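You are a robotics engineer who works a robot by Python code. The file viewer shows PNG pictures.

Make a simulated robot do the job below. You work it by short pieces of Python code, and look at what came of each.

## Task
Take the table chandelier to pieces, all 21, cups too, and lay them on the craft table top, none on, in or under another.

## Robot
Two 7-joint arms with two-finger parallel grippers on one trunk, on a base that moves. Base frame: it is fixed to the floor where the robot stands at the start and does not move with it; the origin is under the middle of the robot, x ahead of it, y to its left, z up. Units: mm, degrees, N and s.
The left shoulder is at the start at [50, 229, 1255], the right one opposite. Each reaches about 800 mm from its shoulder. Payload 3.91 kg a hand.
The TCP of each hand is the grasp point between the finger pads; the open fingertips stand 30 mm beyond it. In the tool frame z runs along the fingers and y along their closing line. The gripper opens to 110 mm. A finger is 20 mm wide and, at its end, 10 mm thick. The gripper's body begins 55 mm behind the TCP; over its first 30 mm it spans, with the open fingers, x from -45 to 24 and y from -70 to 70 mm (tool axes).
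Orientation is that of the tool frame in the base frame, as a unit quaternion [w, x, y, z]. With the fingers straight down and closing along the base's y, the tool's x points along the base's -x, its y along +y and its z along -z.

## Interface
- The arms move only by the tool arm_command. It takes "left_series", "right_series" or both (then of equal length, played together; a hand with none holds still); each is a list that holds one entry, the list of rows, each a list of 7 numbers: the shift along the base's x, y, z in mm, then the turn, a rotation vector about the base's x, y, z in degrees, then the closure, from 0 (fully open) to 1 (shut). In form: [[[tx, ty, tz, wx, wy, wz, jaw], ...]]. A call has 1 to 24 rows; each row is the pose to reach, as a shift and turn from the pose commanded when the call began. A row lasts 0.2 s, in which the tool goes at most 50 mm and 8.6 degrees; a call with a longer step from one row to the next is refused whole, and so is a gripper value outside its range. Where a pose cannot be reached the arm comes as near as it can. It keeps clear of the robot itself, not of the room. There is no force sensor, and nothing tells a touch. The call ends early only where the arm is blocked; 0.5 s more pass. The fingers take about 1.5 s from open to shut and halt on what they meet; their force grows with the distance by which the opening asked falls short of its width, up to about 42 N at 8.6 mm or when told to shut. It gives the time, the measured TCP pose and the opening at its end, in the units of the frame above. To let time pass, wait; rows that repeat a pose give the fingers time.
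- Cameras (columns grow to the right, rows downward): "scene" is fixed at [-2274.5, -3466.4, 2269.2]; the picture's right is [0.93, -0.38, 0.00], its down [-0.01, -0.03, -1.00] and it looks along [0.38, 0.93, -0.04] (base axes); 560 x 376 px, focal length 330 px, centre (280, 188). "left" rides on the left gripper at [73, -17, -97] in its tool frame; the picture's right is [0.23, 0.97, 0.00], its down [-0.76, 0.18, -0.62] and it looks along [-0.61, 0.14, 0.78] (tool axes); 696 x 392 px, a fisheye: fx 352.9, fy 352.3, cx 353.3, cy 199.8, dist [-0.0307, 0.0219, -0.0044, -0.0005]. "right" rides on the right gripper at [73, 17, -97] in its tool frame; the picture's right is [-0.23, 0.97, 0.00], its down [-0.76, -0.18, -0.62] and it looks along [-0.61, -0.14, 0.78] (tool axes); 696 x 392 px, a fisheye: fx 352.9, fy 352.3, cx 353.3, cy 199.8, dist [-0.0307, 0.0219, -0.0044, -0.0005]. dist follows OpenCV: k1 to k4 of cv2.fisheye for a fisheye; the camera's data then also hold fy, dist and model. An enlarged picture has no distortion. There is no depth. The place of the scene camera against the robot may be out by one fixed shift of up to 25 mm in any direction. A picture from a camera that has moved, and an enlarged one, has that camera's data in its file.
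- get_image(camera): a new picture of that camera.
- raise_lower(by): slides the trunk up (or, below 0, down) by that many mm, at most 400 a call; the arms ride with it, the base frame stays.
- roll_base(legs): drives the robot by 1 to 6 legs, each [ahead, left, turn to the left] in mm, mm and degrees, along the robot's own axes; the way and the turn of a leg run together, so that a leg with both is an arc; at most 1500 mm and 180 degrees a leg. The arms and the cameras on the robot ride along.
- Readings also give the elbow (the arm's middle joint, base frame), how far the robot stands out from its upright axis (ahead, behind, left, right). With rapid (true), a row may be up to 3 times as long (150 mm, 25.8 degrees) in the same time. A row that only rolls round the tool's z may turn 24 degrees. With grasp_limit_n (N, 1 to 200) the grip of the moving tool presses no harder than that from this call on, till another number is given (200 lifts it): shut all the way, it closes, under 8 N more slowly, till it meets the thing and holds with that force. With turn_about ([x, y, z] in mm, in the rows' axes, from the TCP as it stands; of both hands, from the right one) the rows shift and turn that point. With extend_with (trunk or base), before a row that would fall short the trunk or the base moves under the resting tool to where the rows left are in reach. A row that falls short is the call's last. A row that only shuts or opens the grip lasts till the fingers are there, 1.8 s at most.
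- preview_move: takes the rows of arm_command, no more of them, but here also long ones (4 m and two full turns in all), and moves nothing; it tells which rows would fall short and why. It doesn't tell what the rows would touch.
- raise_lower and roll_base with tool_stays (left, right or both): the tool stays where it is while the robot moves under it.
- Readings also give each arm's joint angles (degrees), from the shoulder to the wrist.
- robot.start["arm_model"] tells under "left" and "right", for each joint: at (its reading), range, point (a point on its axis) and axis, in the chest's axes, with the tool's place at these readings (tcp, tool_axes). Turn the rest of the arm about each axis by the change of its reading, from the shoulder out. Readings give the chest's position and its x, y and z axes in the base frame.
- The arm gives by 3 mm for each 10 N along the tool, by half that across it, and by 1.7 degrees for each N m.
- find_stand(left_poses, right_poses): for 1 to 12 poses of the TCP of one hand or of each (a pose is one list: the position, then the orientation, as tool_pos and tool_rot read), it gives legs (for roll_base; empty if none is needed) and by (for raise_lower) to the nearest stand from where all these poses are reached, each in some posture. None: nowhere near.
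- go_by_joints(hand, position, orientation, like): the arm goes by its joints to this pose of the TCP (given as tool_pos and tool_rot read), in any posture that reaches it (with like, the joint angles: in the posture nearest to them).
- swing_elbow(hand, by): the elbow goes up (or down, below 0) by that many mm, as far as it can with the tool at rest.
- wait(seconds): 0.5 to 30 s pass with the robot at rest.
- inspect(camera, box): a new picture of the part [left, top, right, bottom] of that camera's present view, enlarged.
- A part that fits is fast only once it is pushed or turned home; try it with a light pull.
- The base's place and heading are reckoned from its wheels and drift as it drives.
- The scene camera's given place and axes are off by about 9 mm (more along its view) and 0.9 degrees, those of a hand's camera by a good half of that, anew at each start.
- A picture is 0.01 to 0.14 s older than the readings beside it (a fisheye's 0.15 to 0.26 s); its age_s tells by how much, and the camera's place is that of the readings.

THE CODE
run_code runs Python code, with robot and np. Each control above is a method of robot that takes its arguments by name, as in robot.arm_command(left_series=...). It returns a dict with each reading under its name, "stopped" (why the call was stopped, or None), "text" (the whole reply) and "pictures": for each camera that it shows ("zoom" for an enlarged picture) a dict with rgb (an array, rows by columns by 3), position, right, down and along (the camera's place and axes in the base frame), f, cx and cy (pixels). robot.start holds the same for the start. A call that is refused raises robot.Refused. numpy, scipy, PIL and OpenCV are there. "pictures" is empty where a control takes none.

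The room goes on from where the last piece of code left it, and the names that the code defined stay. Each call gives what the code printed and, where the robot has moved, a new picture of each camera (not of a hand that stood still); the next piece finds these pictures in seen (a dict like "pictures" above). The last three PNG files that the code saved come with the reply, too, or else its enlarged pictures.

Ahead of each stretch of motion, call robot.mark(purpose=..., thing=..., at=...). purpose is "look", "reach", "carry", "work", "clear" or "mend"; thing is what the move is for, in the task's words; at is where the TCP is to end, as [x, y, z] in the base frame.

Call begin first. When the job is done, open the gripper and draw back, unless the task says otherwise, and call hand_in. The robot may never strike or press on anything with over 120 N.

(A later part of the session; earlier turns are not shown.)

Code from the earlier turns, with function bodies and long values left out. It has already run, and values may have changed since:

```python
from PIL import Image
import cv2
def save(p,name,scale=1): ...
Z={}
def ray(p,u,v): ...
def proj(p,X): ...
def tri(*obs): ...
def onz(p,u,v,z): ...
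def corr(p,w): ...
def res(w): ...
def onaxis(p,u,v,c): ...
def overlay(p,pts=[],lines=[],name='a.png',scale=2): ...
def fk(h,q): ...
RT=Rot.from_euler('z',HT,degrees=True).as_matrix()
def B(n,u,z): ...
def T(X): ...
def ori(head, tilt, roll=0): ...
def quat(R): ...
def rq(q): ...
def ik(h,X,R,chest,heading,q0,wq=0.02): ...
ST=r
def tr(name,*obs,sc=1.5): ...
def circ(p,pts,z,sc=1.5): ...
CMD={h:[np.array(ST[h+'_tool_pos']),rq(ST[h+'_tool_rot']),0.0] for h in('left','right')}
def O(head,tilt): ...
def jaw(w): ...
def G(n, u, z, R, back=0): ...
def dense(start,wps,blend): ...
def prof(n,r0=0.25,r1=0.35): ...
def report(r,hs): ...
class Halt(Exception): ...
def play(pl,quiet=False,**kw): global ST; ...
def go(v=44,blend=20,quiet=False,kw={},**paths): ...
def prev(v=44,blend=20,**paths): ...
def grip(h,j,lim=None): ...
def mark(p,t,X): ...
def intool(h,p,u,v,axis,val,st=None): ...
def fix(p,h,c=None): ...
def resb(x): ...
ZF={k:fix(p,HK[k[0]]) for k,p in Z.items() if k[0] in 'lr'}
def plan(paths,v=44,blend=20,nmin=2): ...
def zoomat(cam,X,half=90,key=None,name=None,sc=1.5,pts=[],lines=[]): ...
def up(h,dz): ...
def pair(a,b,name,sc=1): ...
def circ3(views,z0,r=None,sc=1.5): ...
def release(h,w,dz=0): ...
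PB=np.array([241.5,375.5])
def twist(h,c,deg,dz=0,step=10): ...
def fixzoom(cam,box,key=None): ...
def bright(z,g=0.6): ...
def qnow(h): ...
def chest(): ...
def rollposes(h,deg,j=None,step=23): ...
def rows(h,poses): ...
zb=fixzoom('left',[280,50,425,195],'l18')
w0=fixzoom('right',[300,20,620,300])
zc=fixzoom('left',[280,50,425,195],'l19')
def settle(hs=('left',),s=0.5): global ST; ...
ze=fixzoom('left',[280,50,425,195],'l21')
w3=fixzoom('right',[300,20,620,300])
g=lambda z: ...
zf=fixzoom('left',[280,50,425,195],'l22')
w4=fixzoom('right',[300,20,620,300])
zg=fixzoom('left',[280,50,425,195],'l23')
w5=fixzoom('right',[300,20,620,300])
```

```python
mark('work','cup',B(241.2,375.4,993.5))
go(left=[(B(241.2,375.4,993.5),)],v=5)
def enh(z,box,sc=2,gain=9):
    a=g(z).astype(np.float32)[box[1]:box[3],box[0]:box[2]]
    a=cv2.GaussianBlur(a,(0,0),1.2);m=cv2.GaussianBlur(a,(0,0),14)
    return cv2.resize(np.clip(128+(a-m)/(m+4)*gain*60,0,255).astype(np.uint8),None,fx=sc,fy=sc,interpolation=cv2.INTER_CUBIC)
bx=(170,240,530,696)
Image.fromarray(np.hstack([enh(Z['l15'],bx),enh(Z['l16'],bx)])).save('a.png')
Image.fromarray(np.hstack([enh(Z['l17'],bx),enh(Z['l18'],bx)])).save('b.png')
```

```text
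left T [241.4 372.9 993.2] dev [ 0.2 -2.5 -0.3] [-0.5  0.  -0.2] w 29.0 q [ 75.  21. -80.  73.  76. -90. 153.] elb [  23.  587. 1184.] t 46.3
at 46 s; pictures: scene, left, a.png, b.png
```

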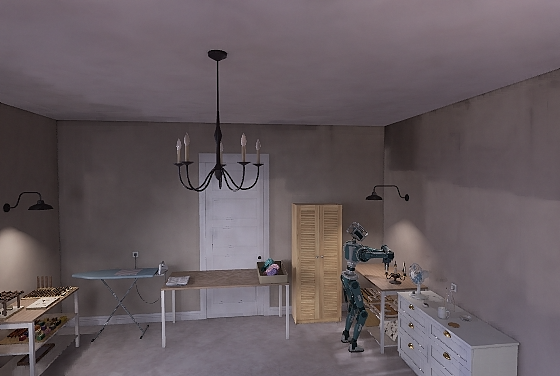

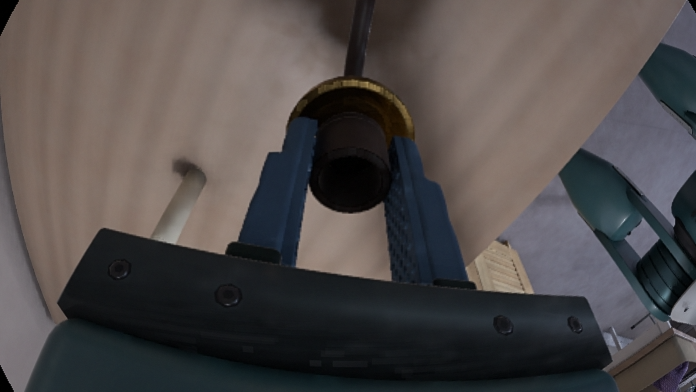

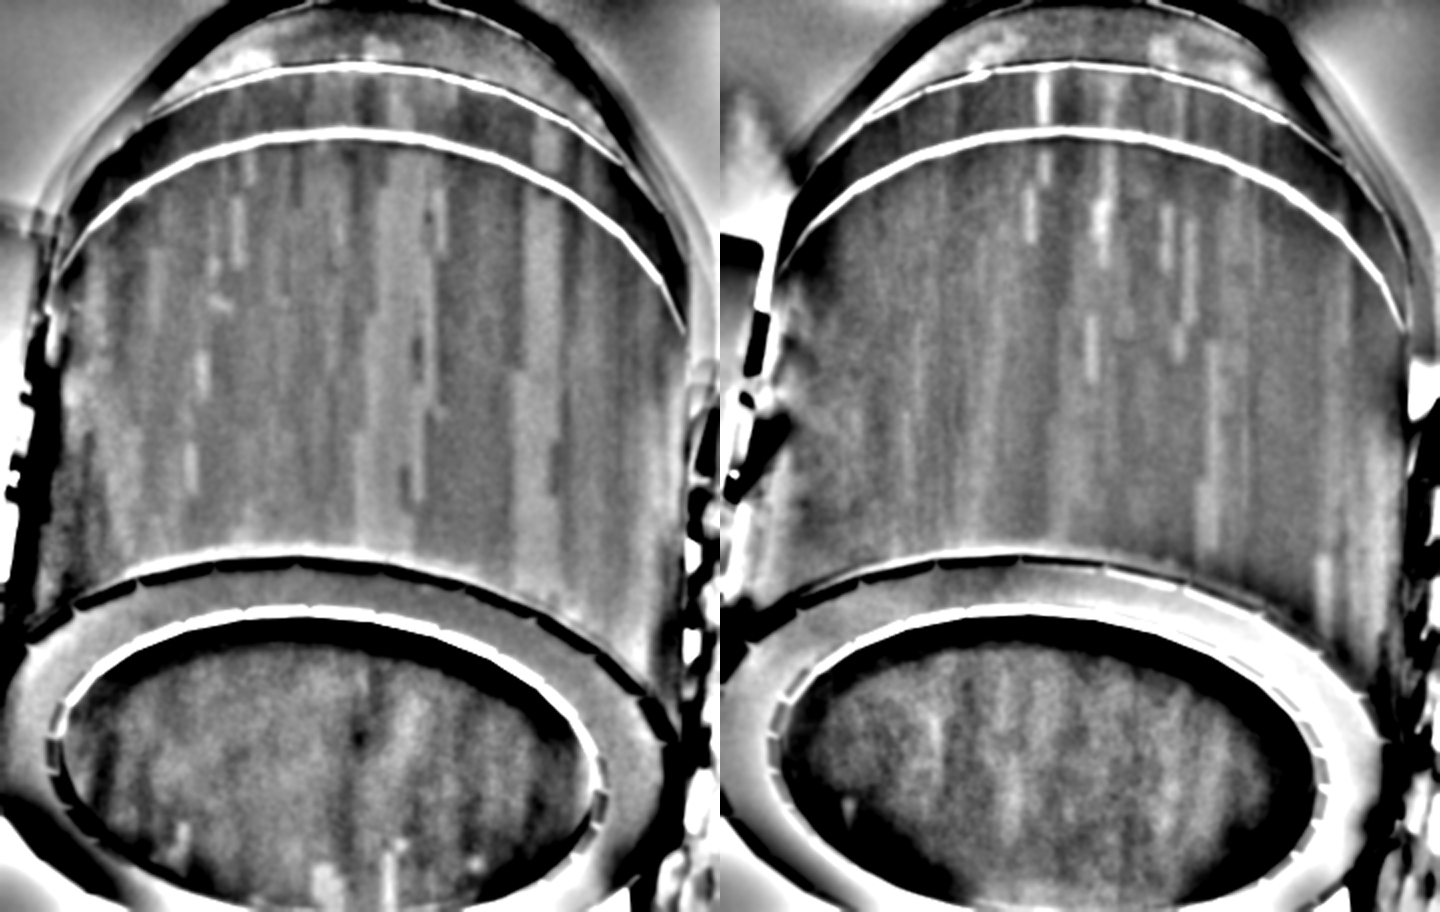

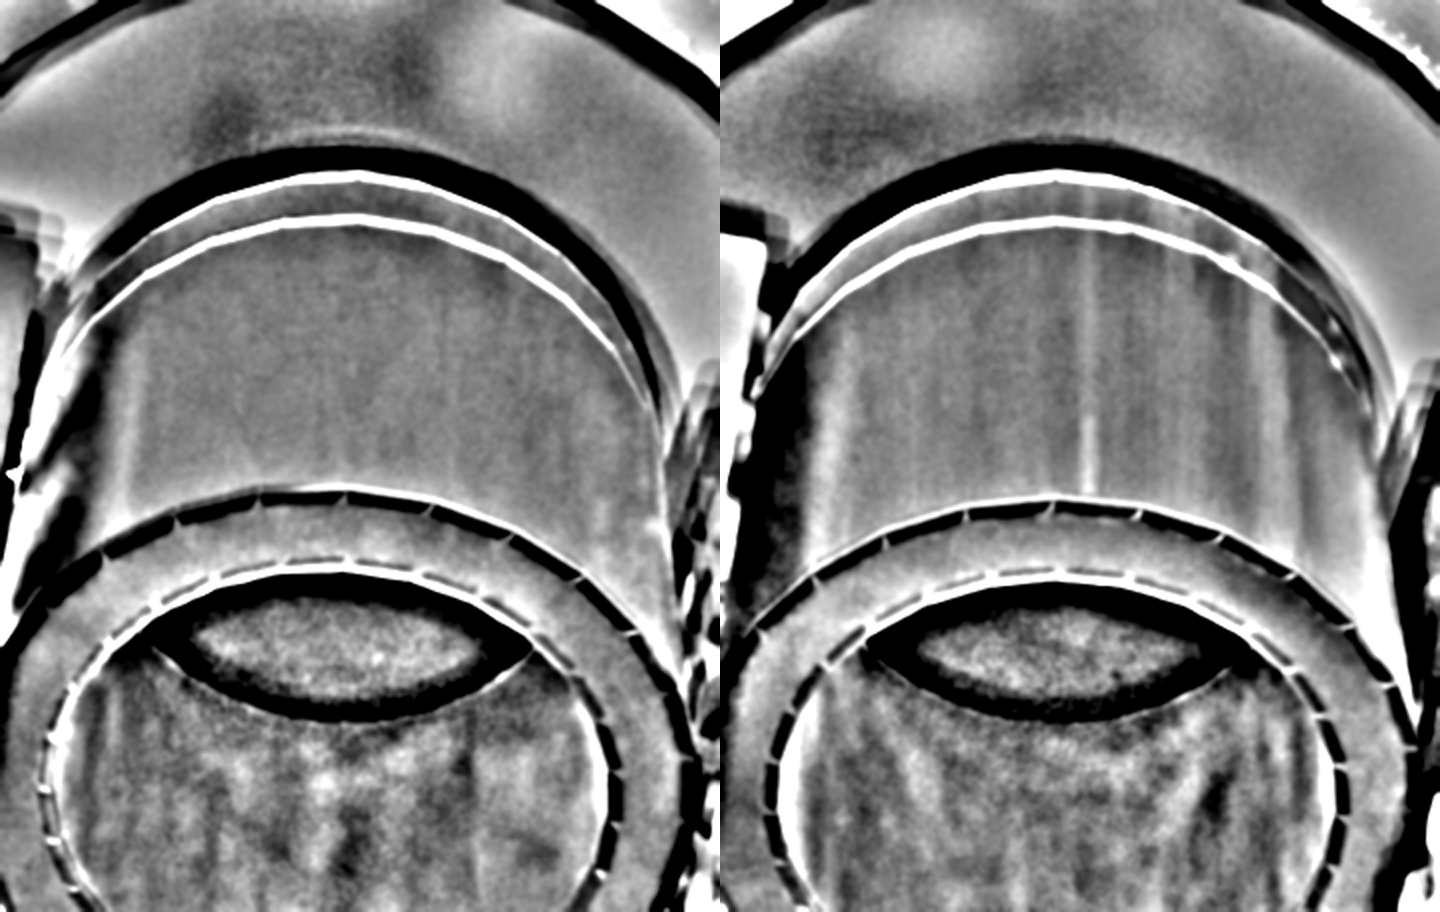

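```python
def rewarp(src,dst):
    # same camera axes: map src zoom onto dst zoom's pixel grid
    k=dst['f']/src['f'];M=np.array([[k,0,dst['cx']-k*src['cx']],[0,k,dst['cy']-k*src['cy']]])
    return dict(rgb=cv2.warpAffine(src['rgb'].astype(np.uint8),M,(696,696),flags=cv2.INTER_CUBIC))
a=rewarp(Z['l13'],Z['l15'])
top=np.vstack([enh(z,(60,100,660,240),2,4) for z in (a,Z['l15'],Z['l16'])]);Image.fromarray(top).save('a.png')
bot=np.vstack([enh(z,(150,495,530,610),3,5) for z in (a,Z['l15'],Z['l16'])]);Image.fromarray(bot).save('b.png')
```

```text
at 46 s; pictures: a.png, b.png
```

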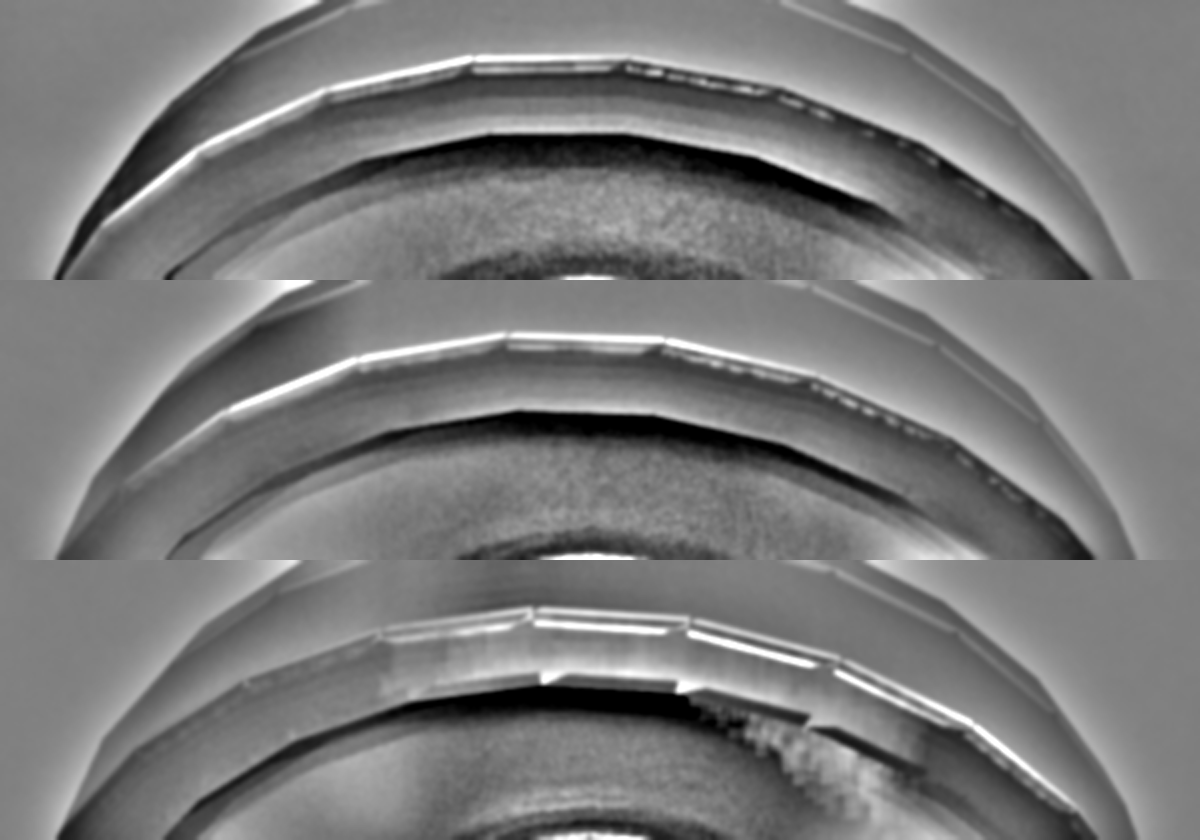

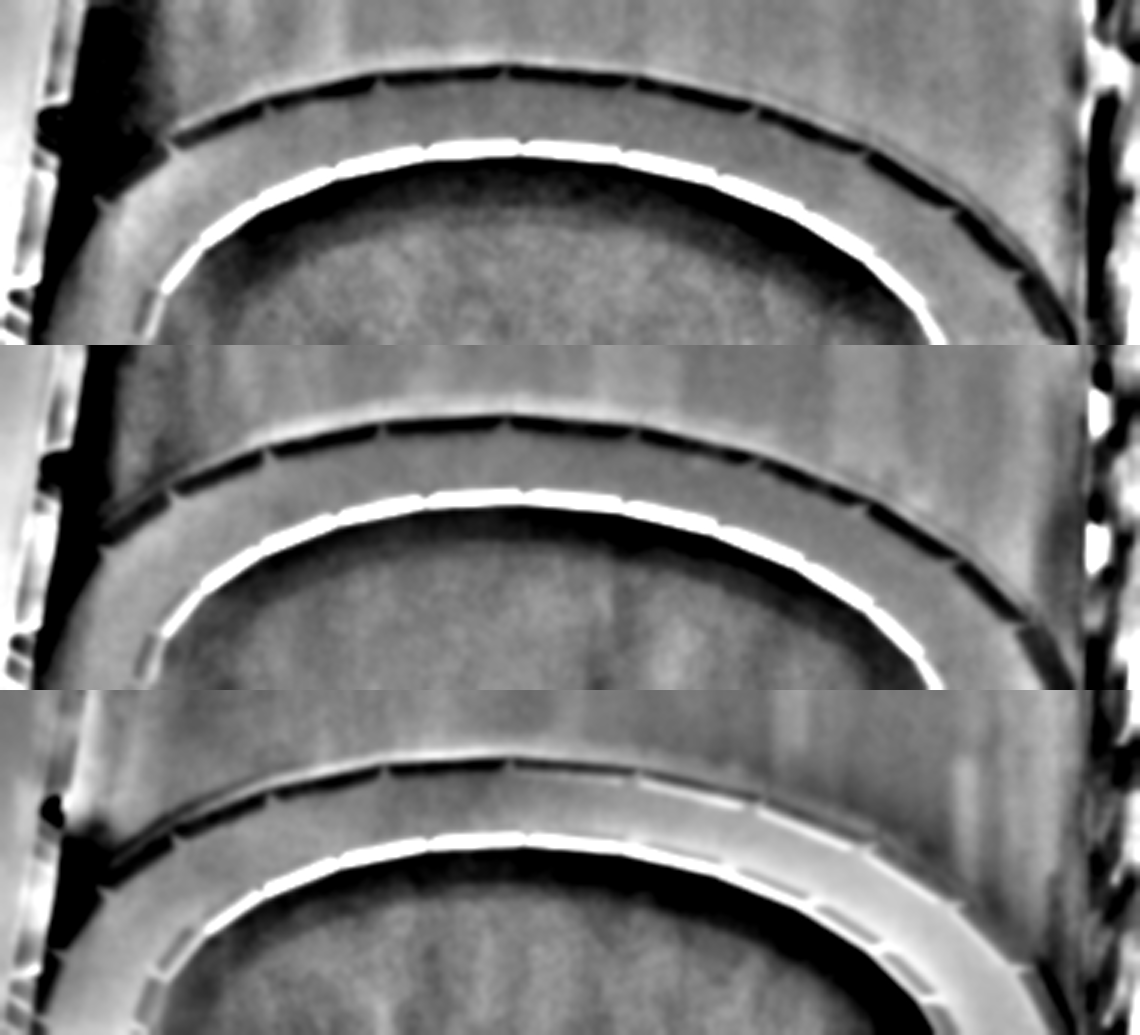

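```python
settle(('left',))
z=zoomat('right',B(*PB,985),60,'r24')
a=rewarp(Z['r24'],Z['r7']);b=Z['r7']
ga,gb=g(a).astype(np.float32),g(b).astype(np.float32)
def nrm(x): x=cv2.GaussianBlur(x,(0,0),1);return np.log(x+8)
ga,gb=nrm(ga),nrm(gb)
def shift(box,m=14):
    x0,y0,x1,y1=[int(v/1.5) for v in box];t=gb[y0:y1,x0:x1];s=ga[y0-m:y1+m,x0-m:x1+m]
    c=cv2.matchTemplate(cv2.resize(s,None,fx=5,fy=5,interpolation=cv2.INTER_CUBIC),cv2.resize(t,None,fx=5,fy=5,interpolation=cv2.INTER_CUBIC),cv2.TM_CCOEFF_NORMED)
    _,v,_,l=cv2.minMaxLoc(c);return np.array(l)/5-m,round(v,2)
print('dish left',shift((160,330,235,500)),'dish top',shift((250,255,440,310)),'arm',shift((40,205,260,290)))
print('cup rim',shift((305,490,365,565)),'cup shoulder',shift((245,370,300,470)))
print('1 mm up is',(proj(ZF['r7'],B(*PB,981))-proj(ZF['r7'],B(*PB,980)))[0].round(2).tolist())
pair(bright(dict(rgb=b['rgb'][130:420,70:400])),bright(dict(rgb=a['rgb'][130:420,70:400])),'a.png',2.2)
```

```text
left T [241.3 372.7 993.2] dev [ 0.1 -2.7 -0.3] [-0.4 -0.  -0.2] w 29.0 q [ 76.  21. -80.  73.  76. -91. 153.] elb [  23.  587. 1184.] t 46.8
dish left (array([-1.2,  1.2]), 0.99) dish top (array([-0.4,  0.6]), 0.93) arm (array([-0.2,  1. ]), 1.0)
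cup rim (array([-14.,  14.]), 0.81) cup shoulder (array([1.2, 0.8]), 0.94)
1 mm up is [1.62, 2.32]
at 47 s; pictures: scene, a.png
```

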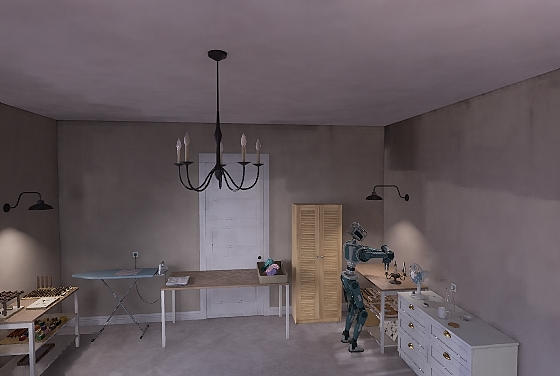

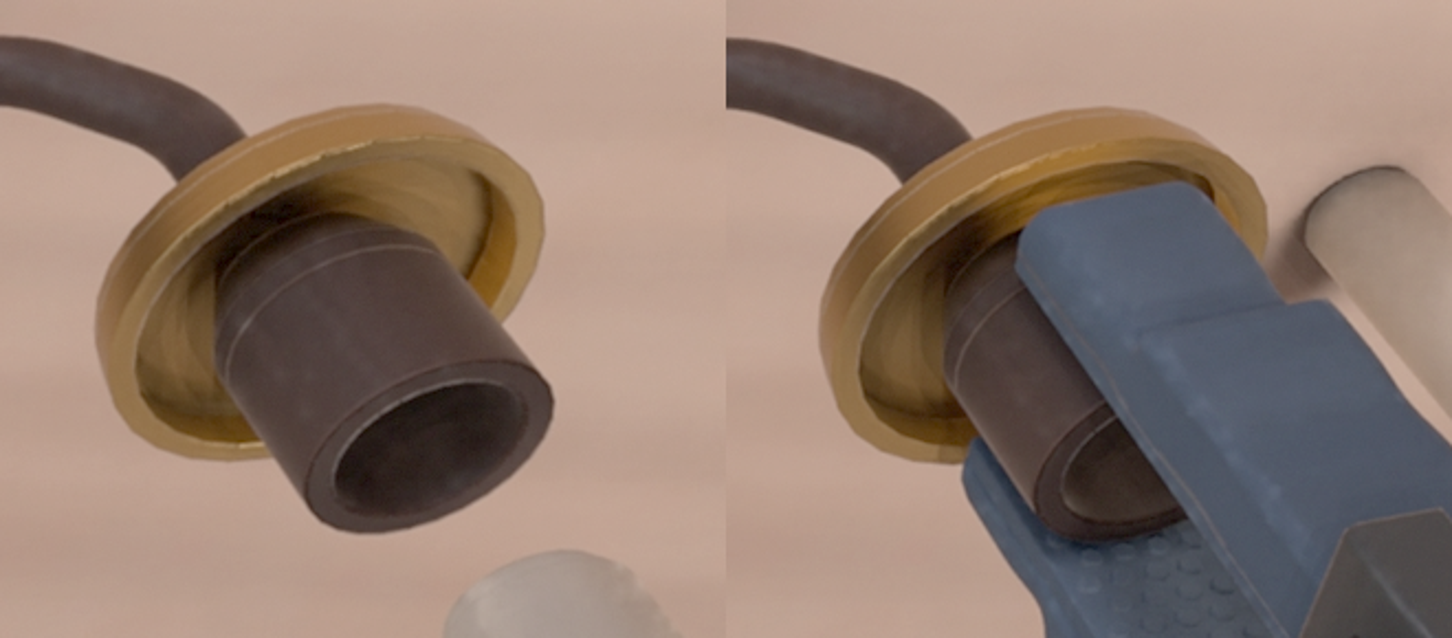

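```python
def stroke(h,deg,wopen,lift,lim=18,back=True):
    if back:
        release(h,wopen)
        play({h:rollposes(h,-deg)},quiet=True)
        play({h:[[CMD[h][0],CMD[h][1],1.0]]},quiet=True,grasp_limit_n=lim)
    if lift: play({h:[[up(h,lift),CMD[h][1],1.0]]},quiet=True)
    play({h:rollposes(h,deg)})
mark('work','cup',up('left',2.5))
stroke('left',315,42,2.5)
robot.get_image(camera='left');zh=fixzoom('left',[280,50,425,195],'l25')
pair(bright(zb),bright(zh),'a.png')
z=zoomat('right',B(*PB,985),60,'r25');a=rewarp(Z['r25'],Z['r7'])
pair(bright(dict(rgb=b['rgb'][130:420,70:400])),bright(dict(rgb=a['rgb'][130:420,70:400])),'b.png',2.2)
```

```text
left T [241.2 375.2 995.5] dev [-0.  -0.2 -0.5] [-0.2 -0.  -0.1] w 29.5 q [ 77.  21. -81.  73.  77. -90. 153.] elb [  28.  587. 1188.] t 56.6
at 57 s; pictures: scene, a.png, b.png
```

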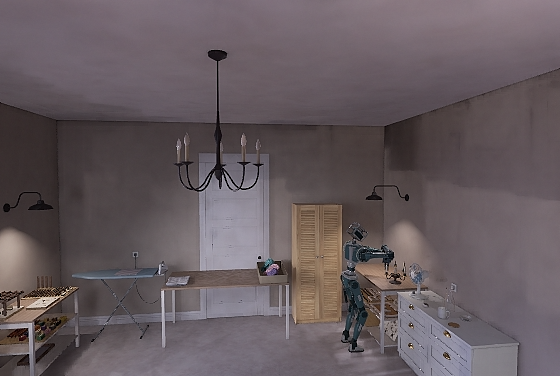

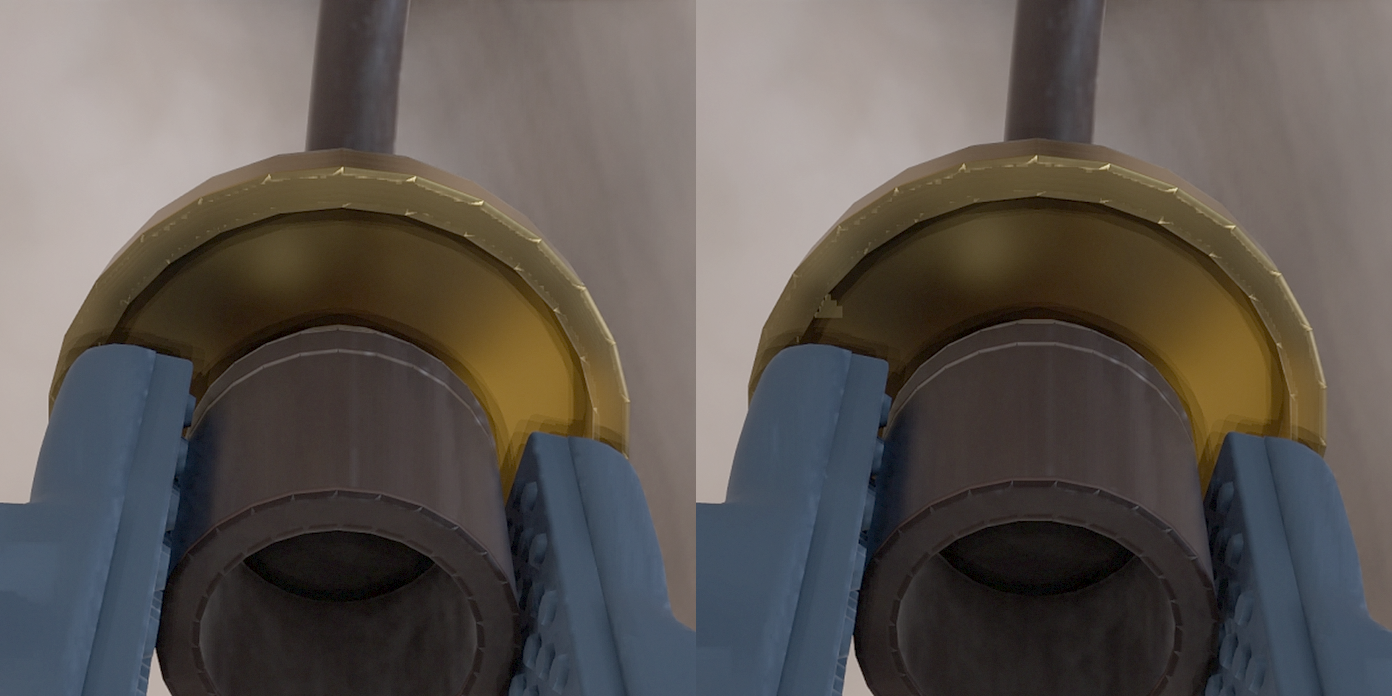

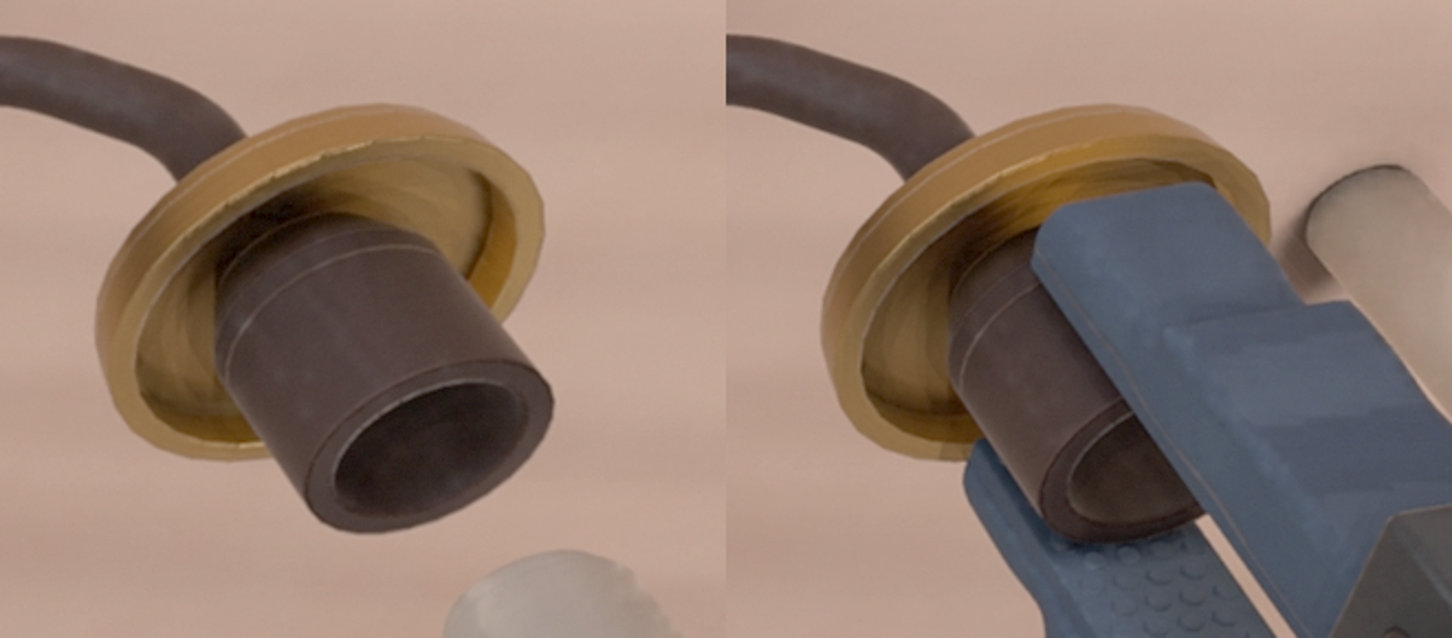

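```python
def stroke(h,deg,wopen,lift,drop=0,lim=18,back=True):
    if back:
        release(h,wopen,-drop)
        play({h:rollposes(h,-deg)},quiet=True)
        play({h:[[CMD[h][0],CMD[h][1],1.0]]},quiet=True,grasp_limit_n=lim)
    if lift: play({h:[[up(h,lift),CMD[h][1],1.0]]},quiet=True)
    play({h:rollposes(h,deg)})
mark('work','cup',up('left',1))
stroke('left',315,42,4,3)
robot.get_image(camera='left');zi=fixzoom('left',[280,50,425,195],'l26')
pair(bright(zh),bright(zi),'a.png')
z=zoomat('right',B(*PB,985),60,'r26');a=rewarp(Z['r26'],Z['r7'])
pair(bright(dict(rgb=b['rgb'][130:420,70:400])),bright(dict(rgb=a['rgb'][130:420,70:400])),'b.png',2.2)
```

```text
left T [241.6 374.4 997.2] dev [ 0.4 -1.   0.2] [-0.2 -0.3 -0. ] w 29.3 q [ 77.  21. -81.  74.  77. -90. 154.] elb [  27.  586. 1190.] t 66.3
at 66 s; pictures: scene, a.png, b.png
```

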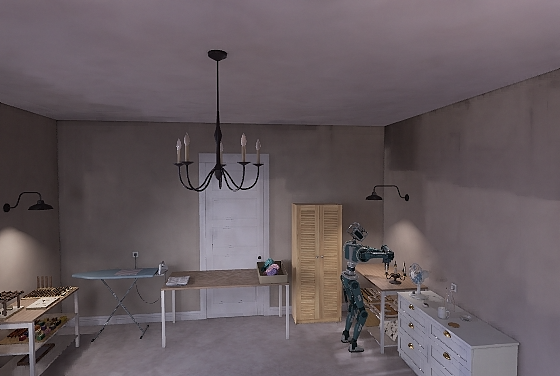

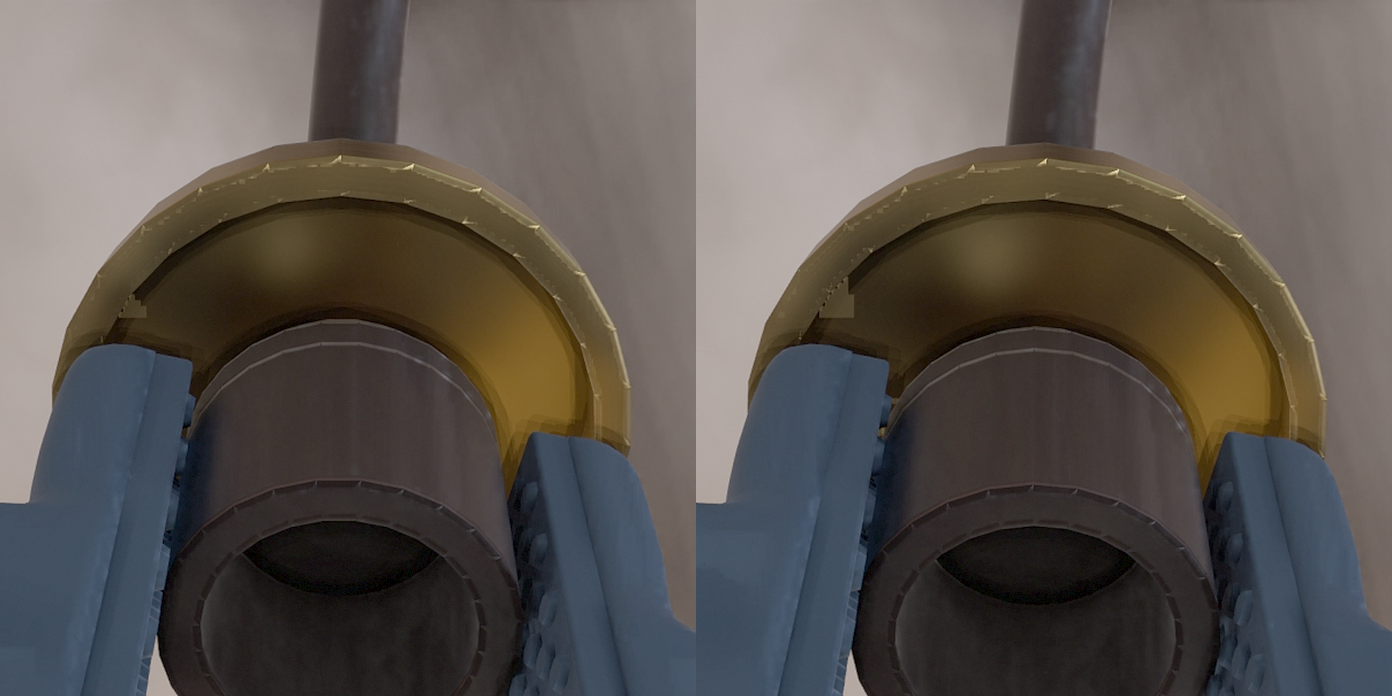

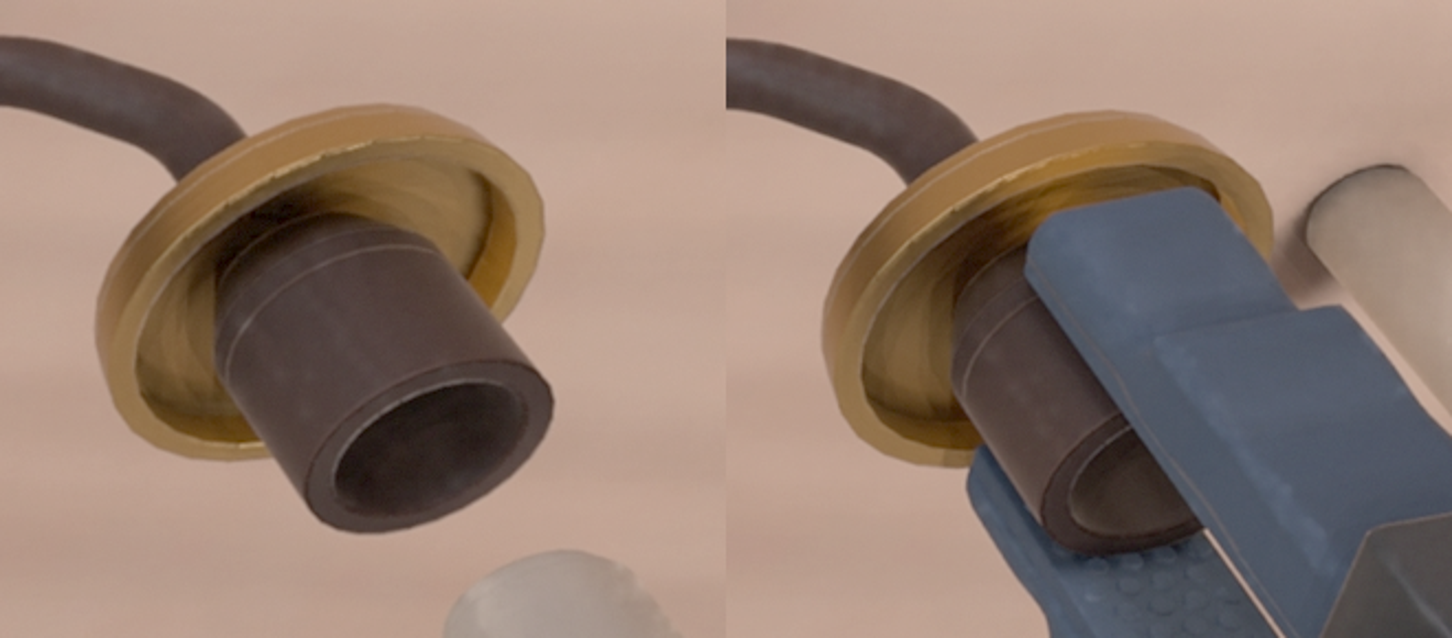

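```python
def mshift(za,zb,box,m=30):
    f=lambda z:(lambda a:cv2.GaussianBlur(a,(0,0),1.2)-cv2.GaussianBlur(a,(0,0),8))(np.log(g(z).astype(np.float32)+8))
    A,Bb=f(za),f(zb);x0,y0,x1,y1=box
    c=cv2.matchTemplate(Bb[y0-m:y1+m,x0-m:x1+m],A[y0:y1,x0:x1],cv2.TM_CCOEFF_NORMED);_,v,_,l=cv2.minMaxLoc(c)
    return l[1]-m,round(v,2)
def gapchange(za,zb,bd=(200,130,490,240),bc=(240,320,450,390)):
    d,vd=mshift(za,zb,bd);c,vc=mshift(za,zb,bc);return c-d,vd,vc
print(gapchange(zb,zh),gapchange(zh,zi))
last=zi;nst=0
mark('work','cup',up('left',3))
for i in range(3):
    stroke('left',315,42,4,3.1);nst+=1
    robot.get_image(camera='left');cur=fixzoom('left',[280,50,425,195])
    gc=gapchange(last,cur);print(gc);pair(bright(last),bright(cur),'a.png');last=cur
    if gc[0]>9 or gc[0]<2:break
z=zoomat('right',B(*PB,985),60,'r27');a=rewarp(Z['r27'],Z['r7'])
pair(bright(dict(rgb=b['rgb'][130:420,70:400])),bright(dict(rgb=a['rgb'][130:420,70:400])),'b.png',2.2)
```

```text
(4, 0.93, 0.93) (4, 0.9, 0.92)
left T [240.6 374.8 999.5] dev [-0.6 -0.6  1.6] [-0.1  0.1  0.1] w 29.6 q [ 78.  21. -82.  73.  78. -90. 154.] elb [  29.  590. 1194.] t 75.8
(3, 0.87, 0.94)
left T [241.  374.5 998.2] dev [-0.2 -0.9 -0.6] [0.2 0.  0.1] w 28.8 q [ 79.  21. -84.  73.  79. -89. 154.] elb [  32.  588. 1196.] t 85.5
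(23, 0.95, 0.84)
at 85 s; pictures: scene, a.png, b.png
```

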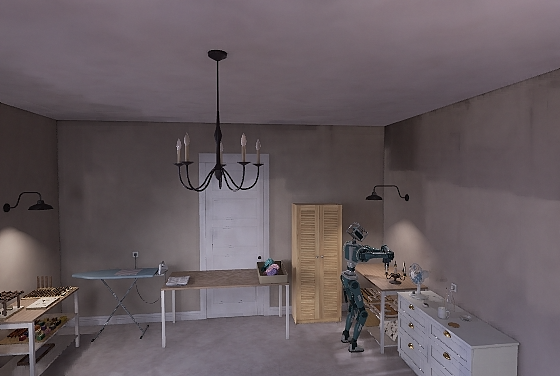

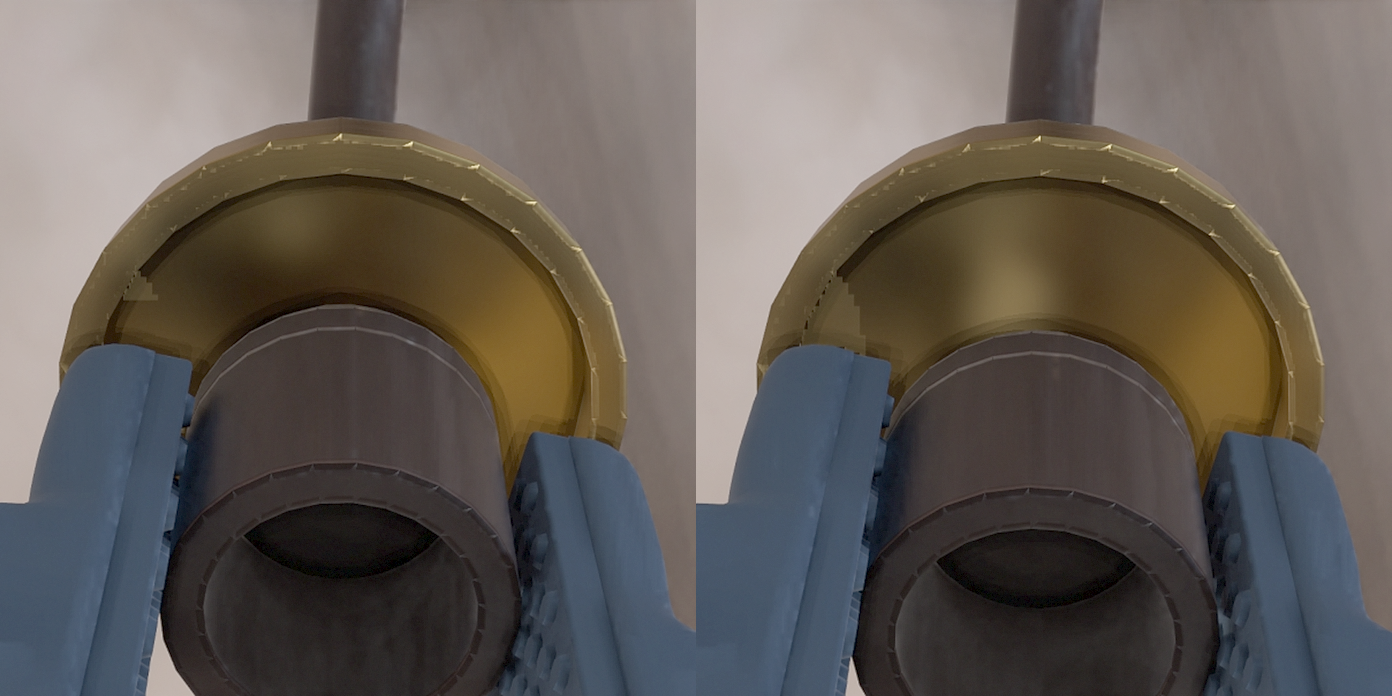

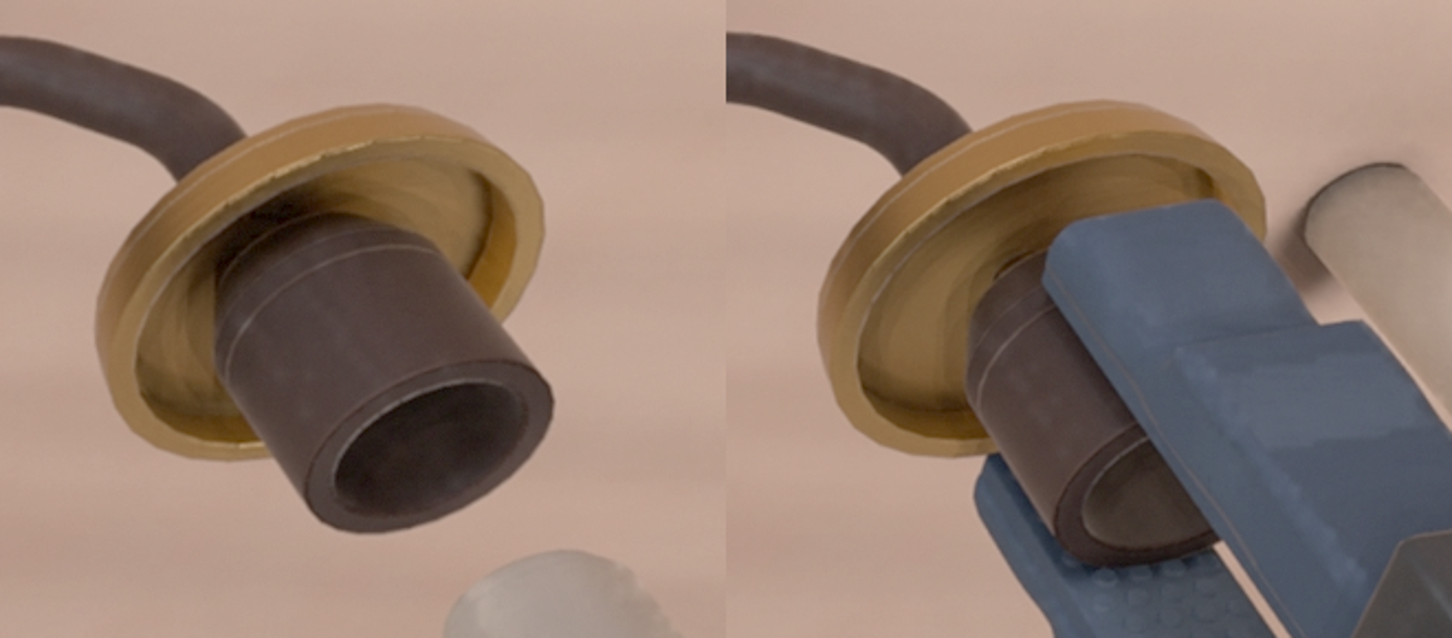

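```python
mark('carry','cup',up('left',35))
go(left=[(up('left',35),)],v=15)
zoomat('right',B(*PB,985),60,'r28','a.png')
zoomat('left',B(*PB,975),90,'l28','b.png')
```

```text
left T [ 240.8  375.1 1036.6] dev [-0.4 -0.3  2.8] [ 0.2  0.  -0. ] w 28.8 q [ 82.  21. -82.  74.  81. -93. 154.] elb [  31.  593. 1213.] t 86.6
at 87 s; pictures: scene, left, a.png, b.png
```

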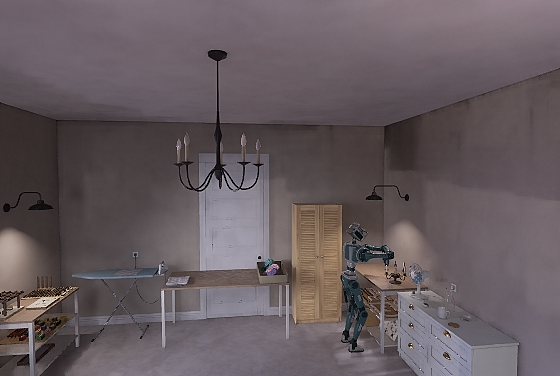

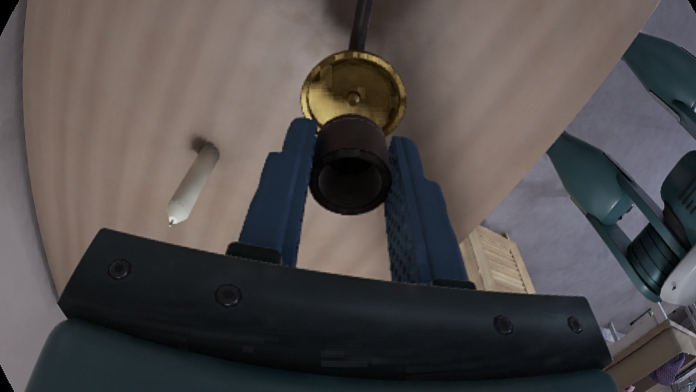

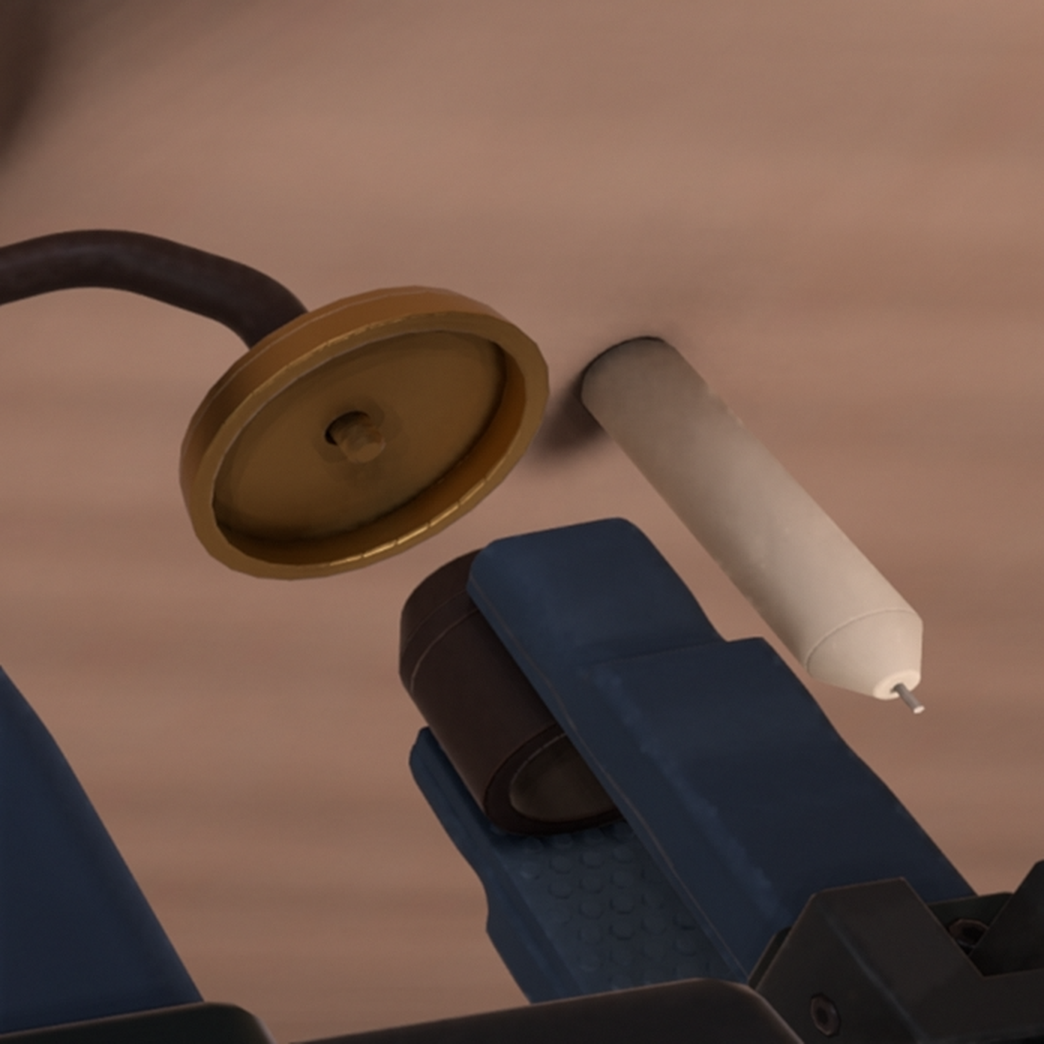

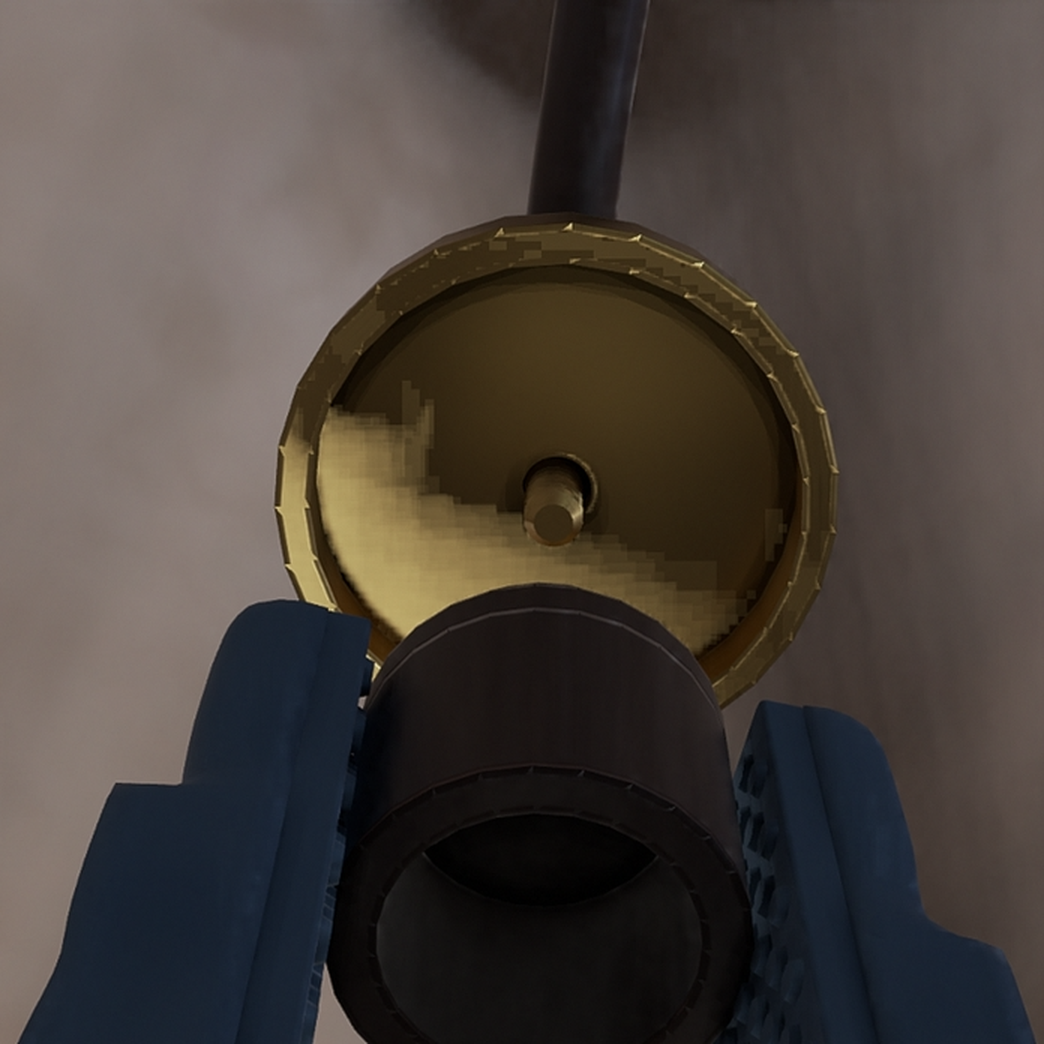

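```python
def tr(name,*obs,sc=1.5):
    X,e=tri(*[(ZF[k],u/sc,v/sc) for k,u,v in obs]);print(name,'T',T(X),e);return T(X)
tr('hole',('r28',350,429),('l28',560,489));tr('stud',('r28',365,450),('l28',553,525))
print('dish',circ3({'l28':[(276,510),(330,330),(570,224),(757,303),(838,470),(795,640)],'r28':[(196,520),(240,395),(330,340),(440,310),(549,385),(480,505),(290,579)]},956,27.8))
print('cup rim',circ3({'l28':[(327,935),(385,815),(532,767),(672,803),(752,930),(355,1025)],'r28':[(483,805),(520,755),(530,835)]},1030,14.8))
print('cup rim',circ3({'l28':[(327,935),(385,815),(532,767),(672,803),(752,930),(355,1025)]},1030,14.8))
tr('candle top',('r28',919,710),('l10',0,0)) if 0 else None
print(T(ZF['l28']['position']),ST['chest position'])
```

```text
hole T [239.5 373.5 954.9] [0.9, 0.9]
stud T [239.7 374.6 960.1] [1.5, 1.5]
dish (array([239.6, 373.9, 960.2,  27.8]), np.float64(1.7))
cup rim (array([ 239.8,  376.3, 1030.9,   14.8]), np.float64(1.6))
cup rim (array([ 239.3,  377.2, 1030.5,   14.8]), np.float64(0.1))
[ 272.6  311.  1131.6] [194.8, 127.3, 1254.0]
at 87 s; pictures: none, as the robot has not moved
```

```python
def setdown(h,thing,n,u,ztcp,R,via=[],back=0,hover=16,v=44):
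    X=G(n,u,0,R,back);X[2]=ztcp
    mark('carry',thing,X)
    go(**{h:via+[(X+[0,0,hover+45],R),(X+[0,0,hover],)]},blend=30,v=v,quiet=True)
    go(**{h:[(X,)]},v=8)
setdown('left','cup',175,790,860.5,O(30,0),via=[(B(220,480,1035),O(90,0))])
zoomat('left',B(175,790,835),80,'l29','a.png')
```

```text
left T [176.7 792.  861. ] dev [1.7 2.  0.5] [-0.   0.1 -0. ] w 28.8 q [ 63.  55. -84.  50.  89. -68.  22.] elb [ -98.  728. 1165.] t 91.0
at 91 s; pictures: scene, left, a.png
```

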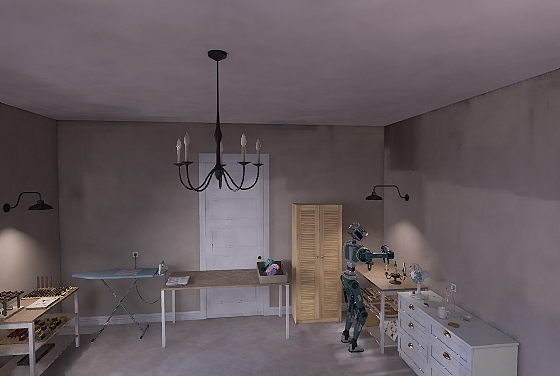

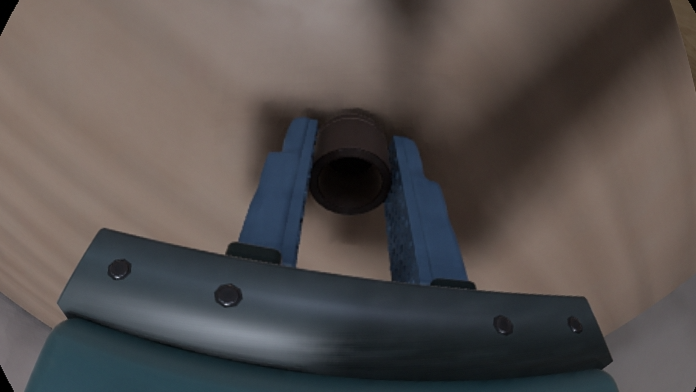

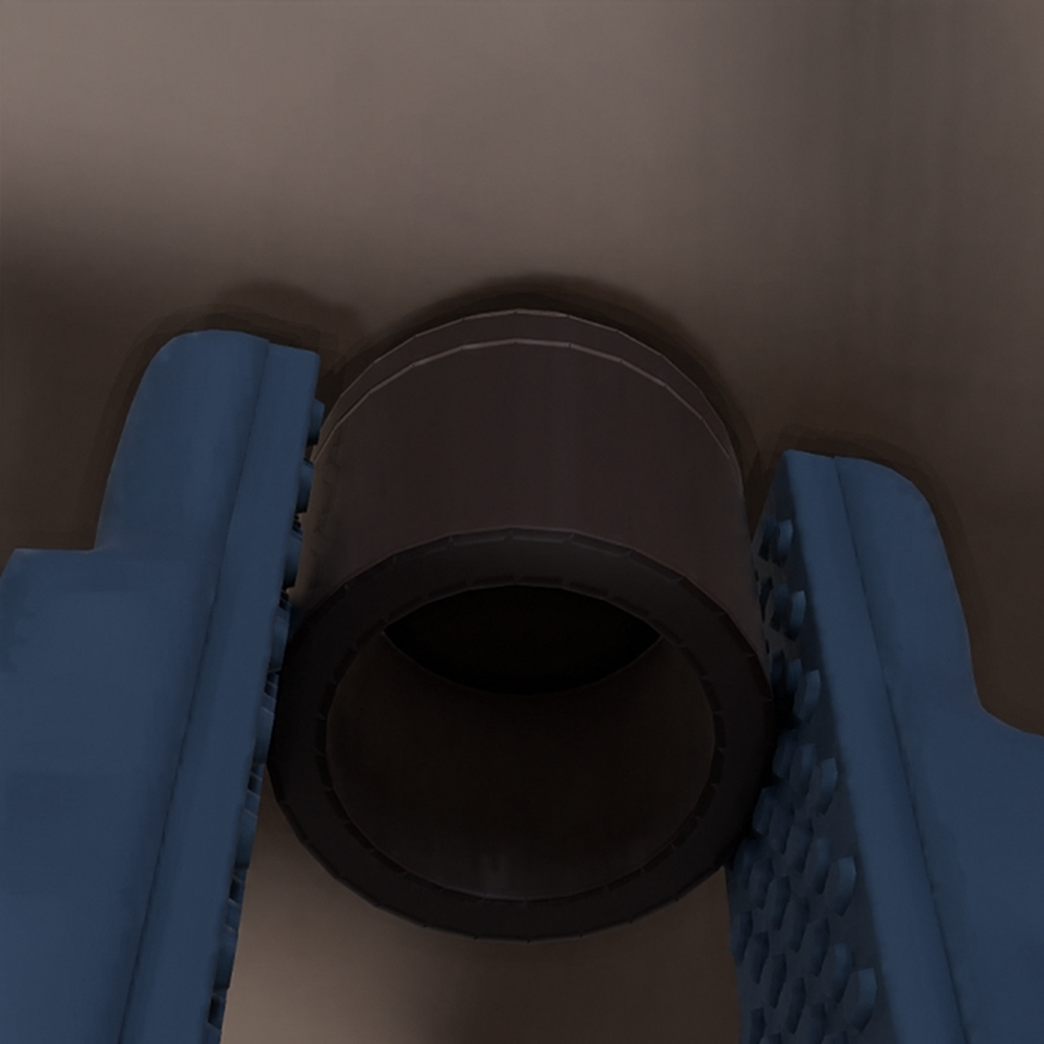

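```python
mark('clear','cup',up('left',50))
release('left',76)
PB=np.array([240.5,374.8])
X=B(*PB,980.5);RV=O(0,0)
mark('reach','dish',X)
go(left=[(up('left',60),),(B(215,470,1030),RV),(X+[0,0,45],),(X,)],blend=25)
zoomat('left',B(*PB,955),90,'l30','a.png',pts=[B(*PB,960)])
zoomat('right',B(*PB,965),60,'r30','b.png')
```

```text
left T [239.8 375.3 981.9] dev [-0.7  0.5  1.4] [0.  0.  0.1] w 76.4 q [ 78.  21. -86.  72.  79. -86.  49.] elb [  30.  588. 1196.] t 95.8
at 96 s; pictures: scene, left, a.png, b.png
```

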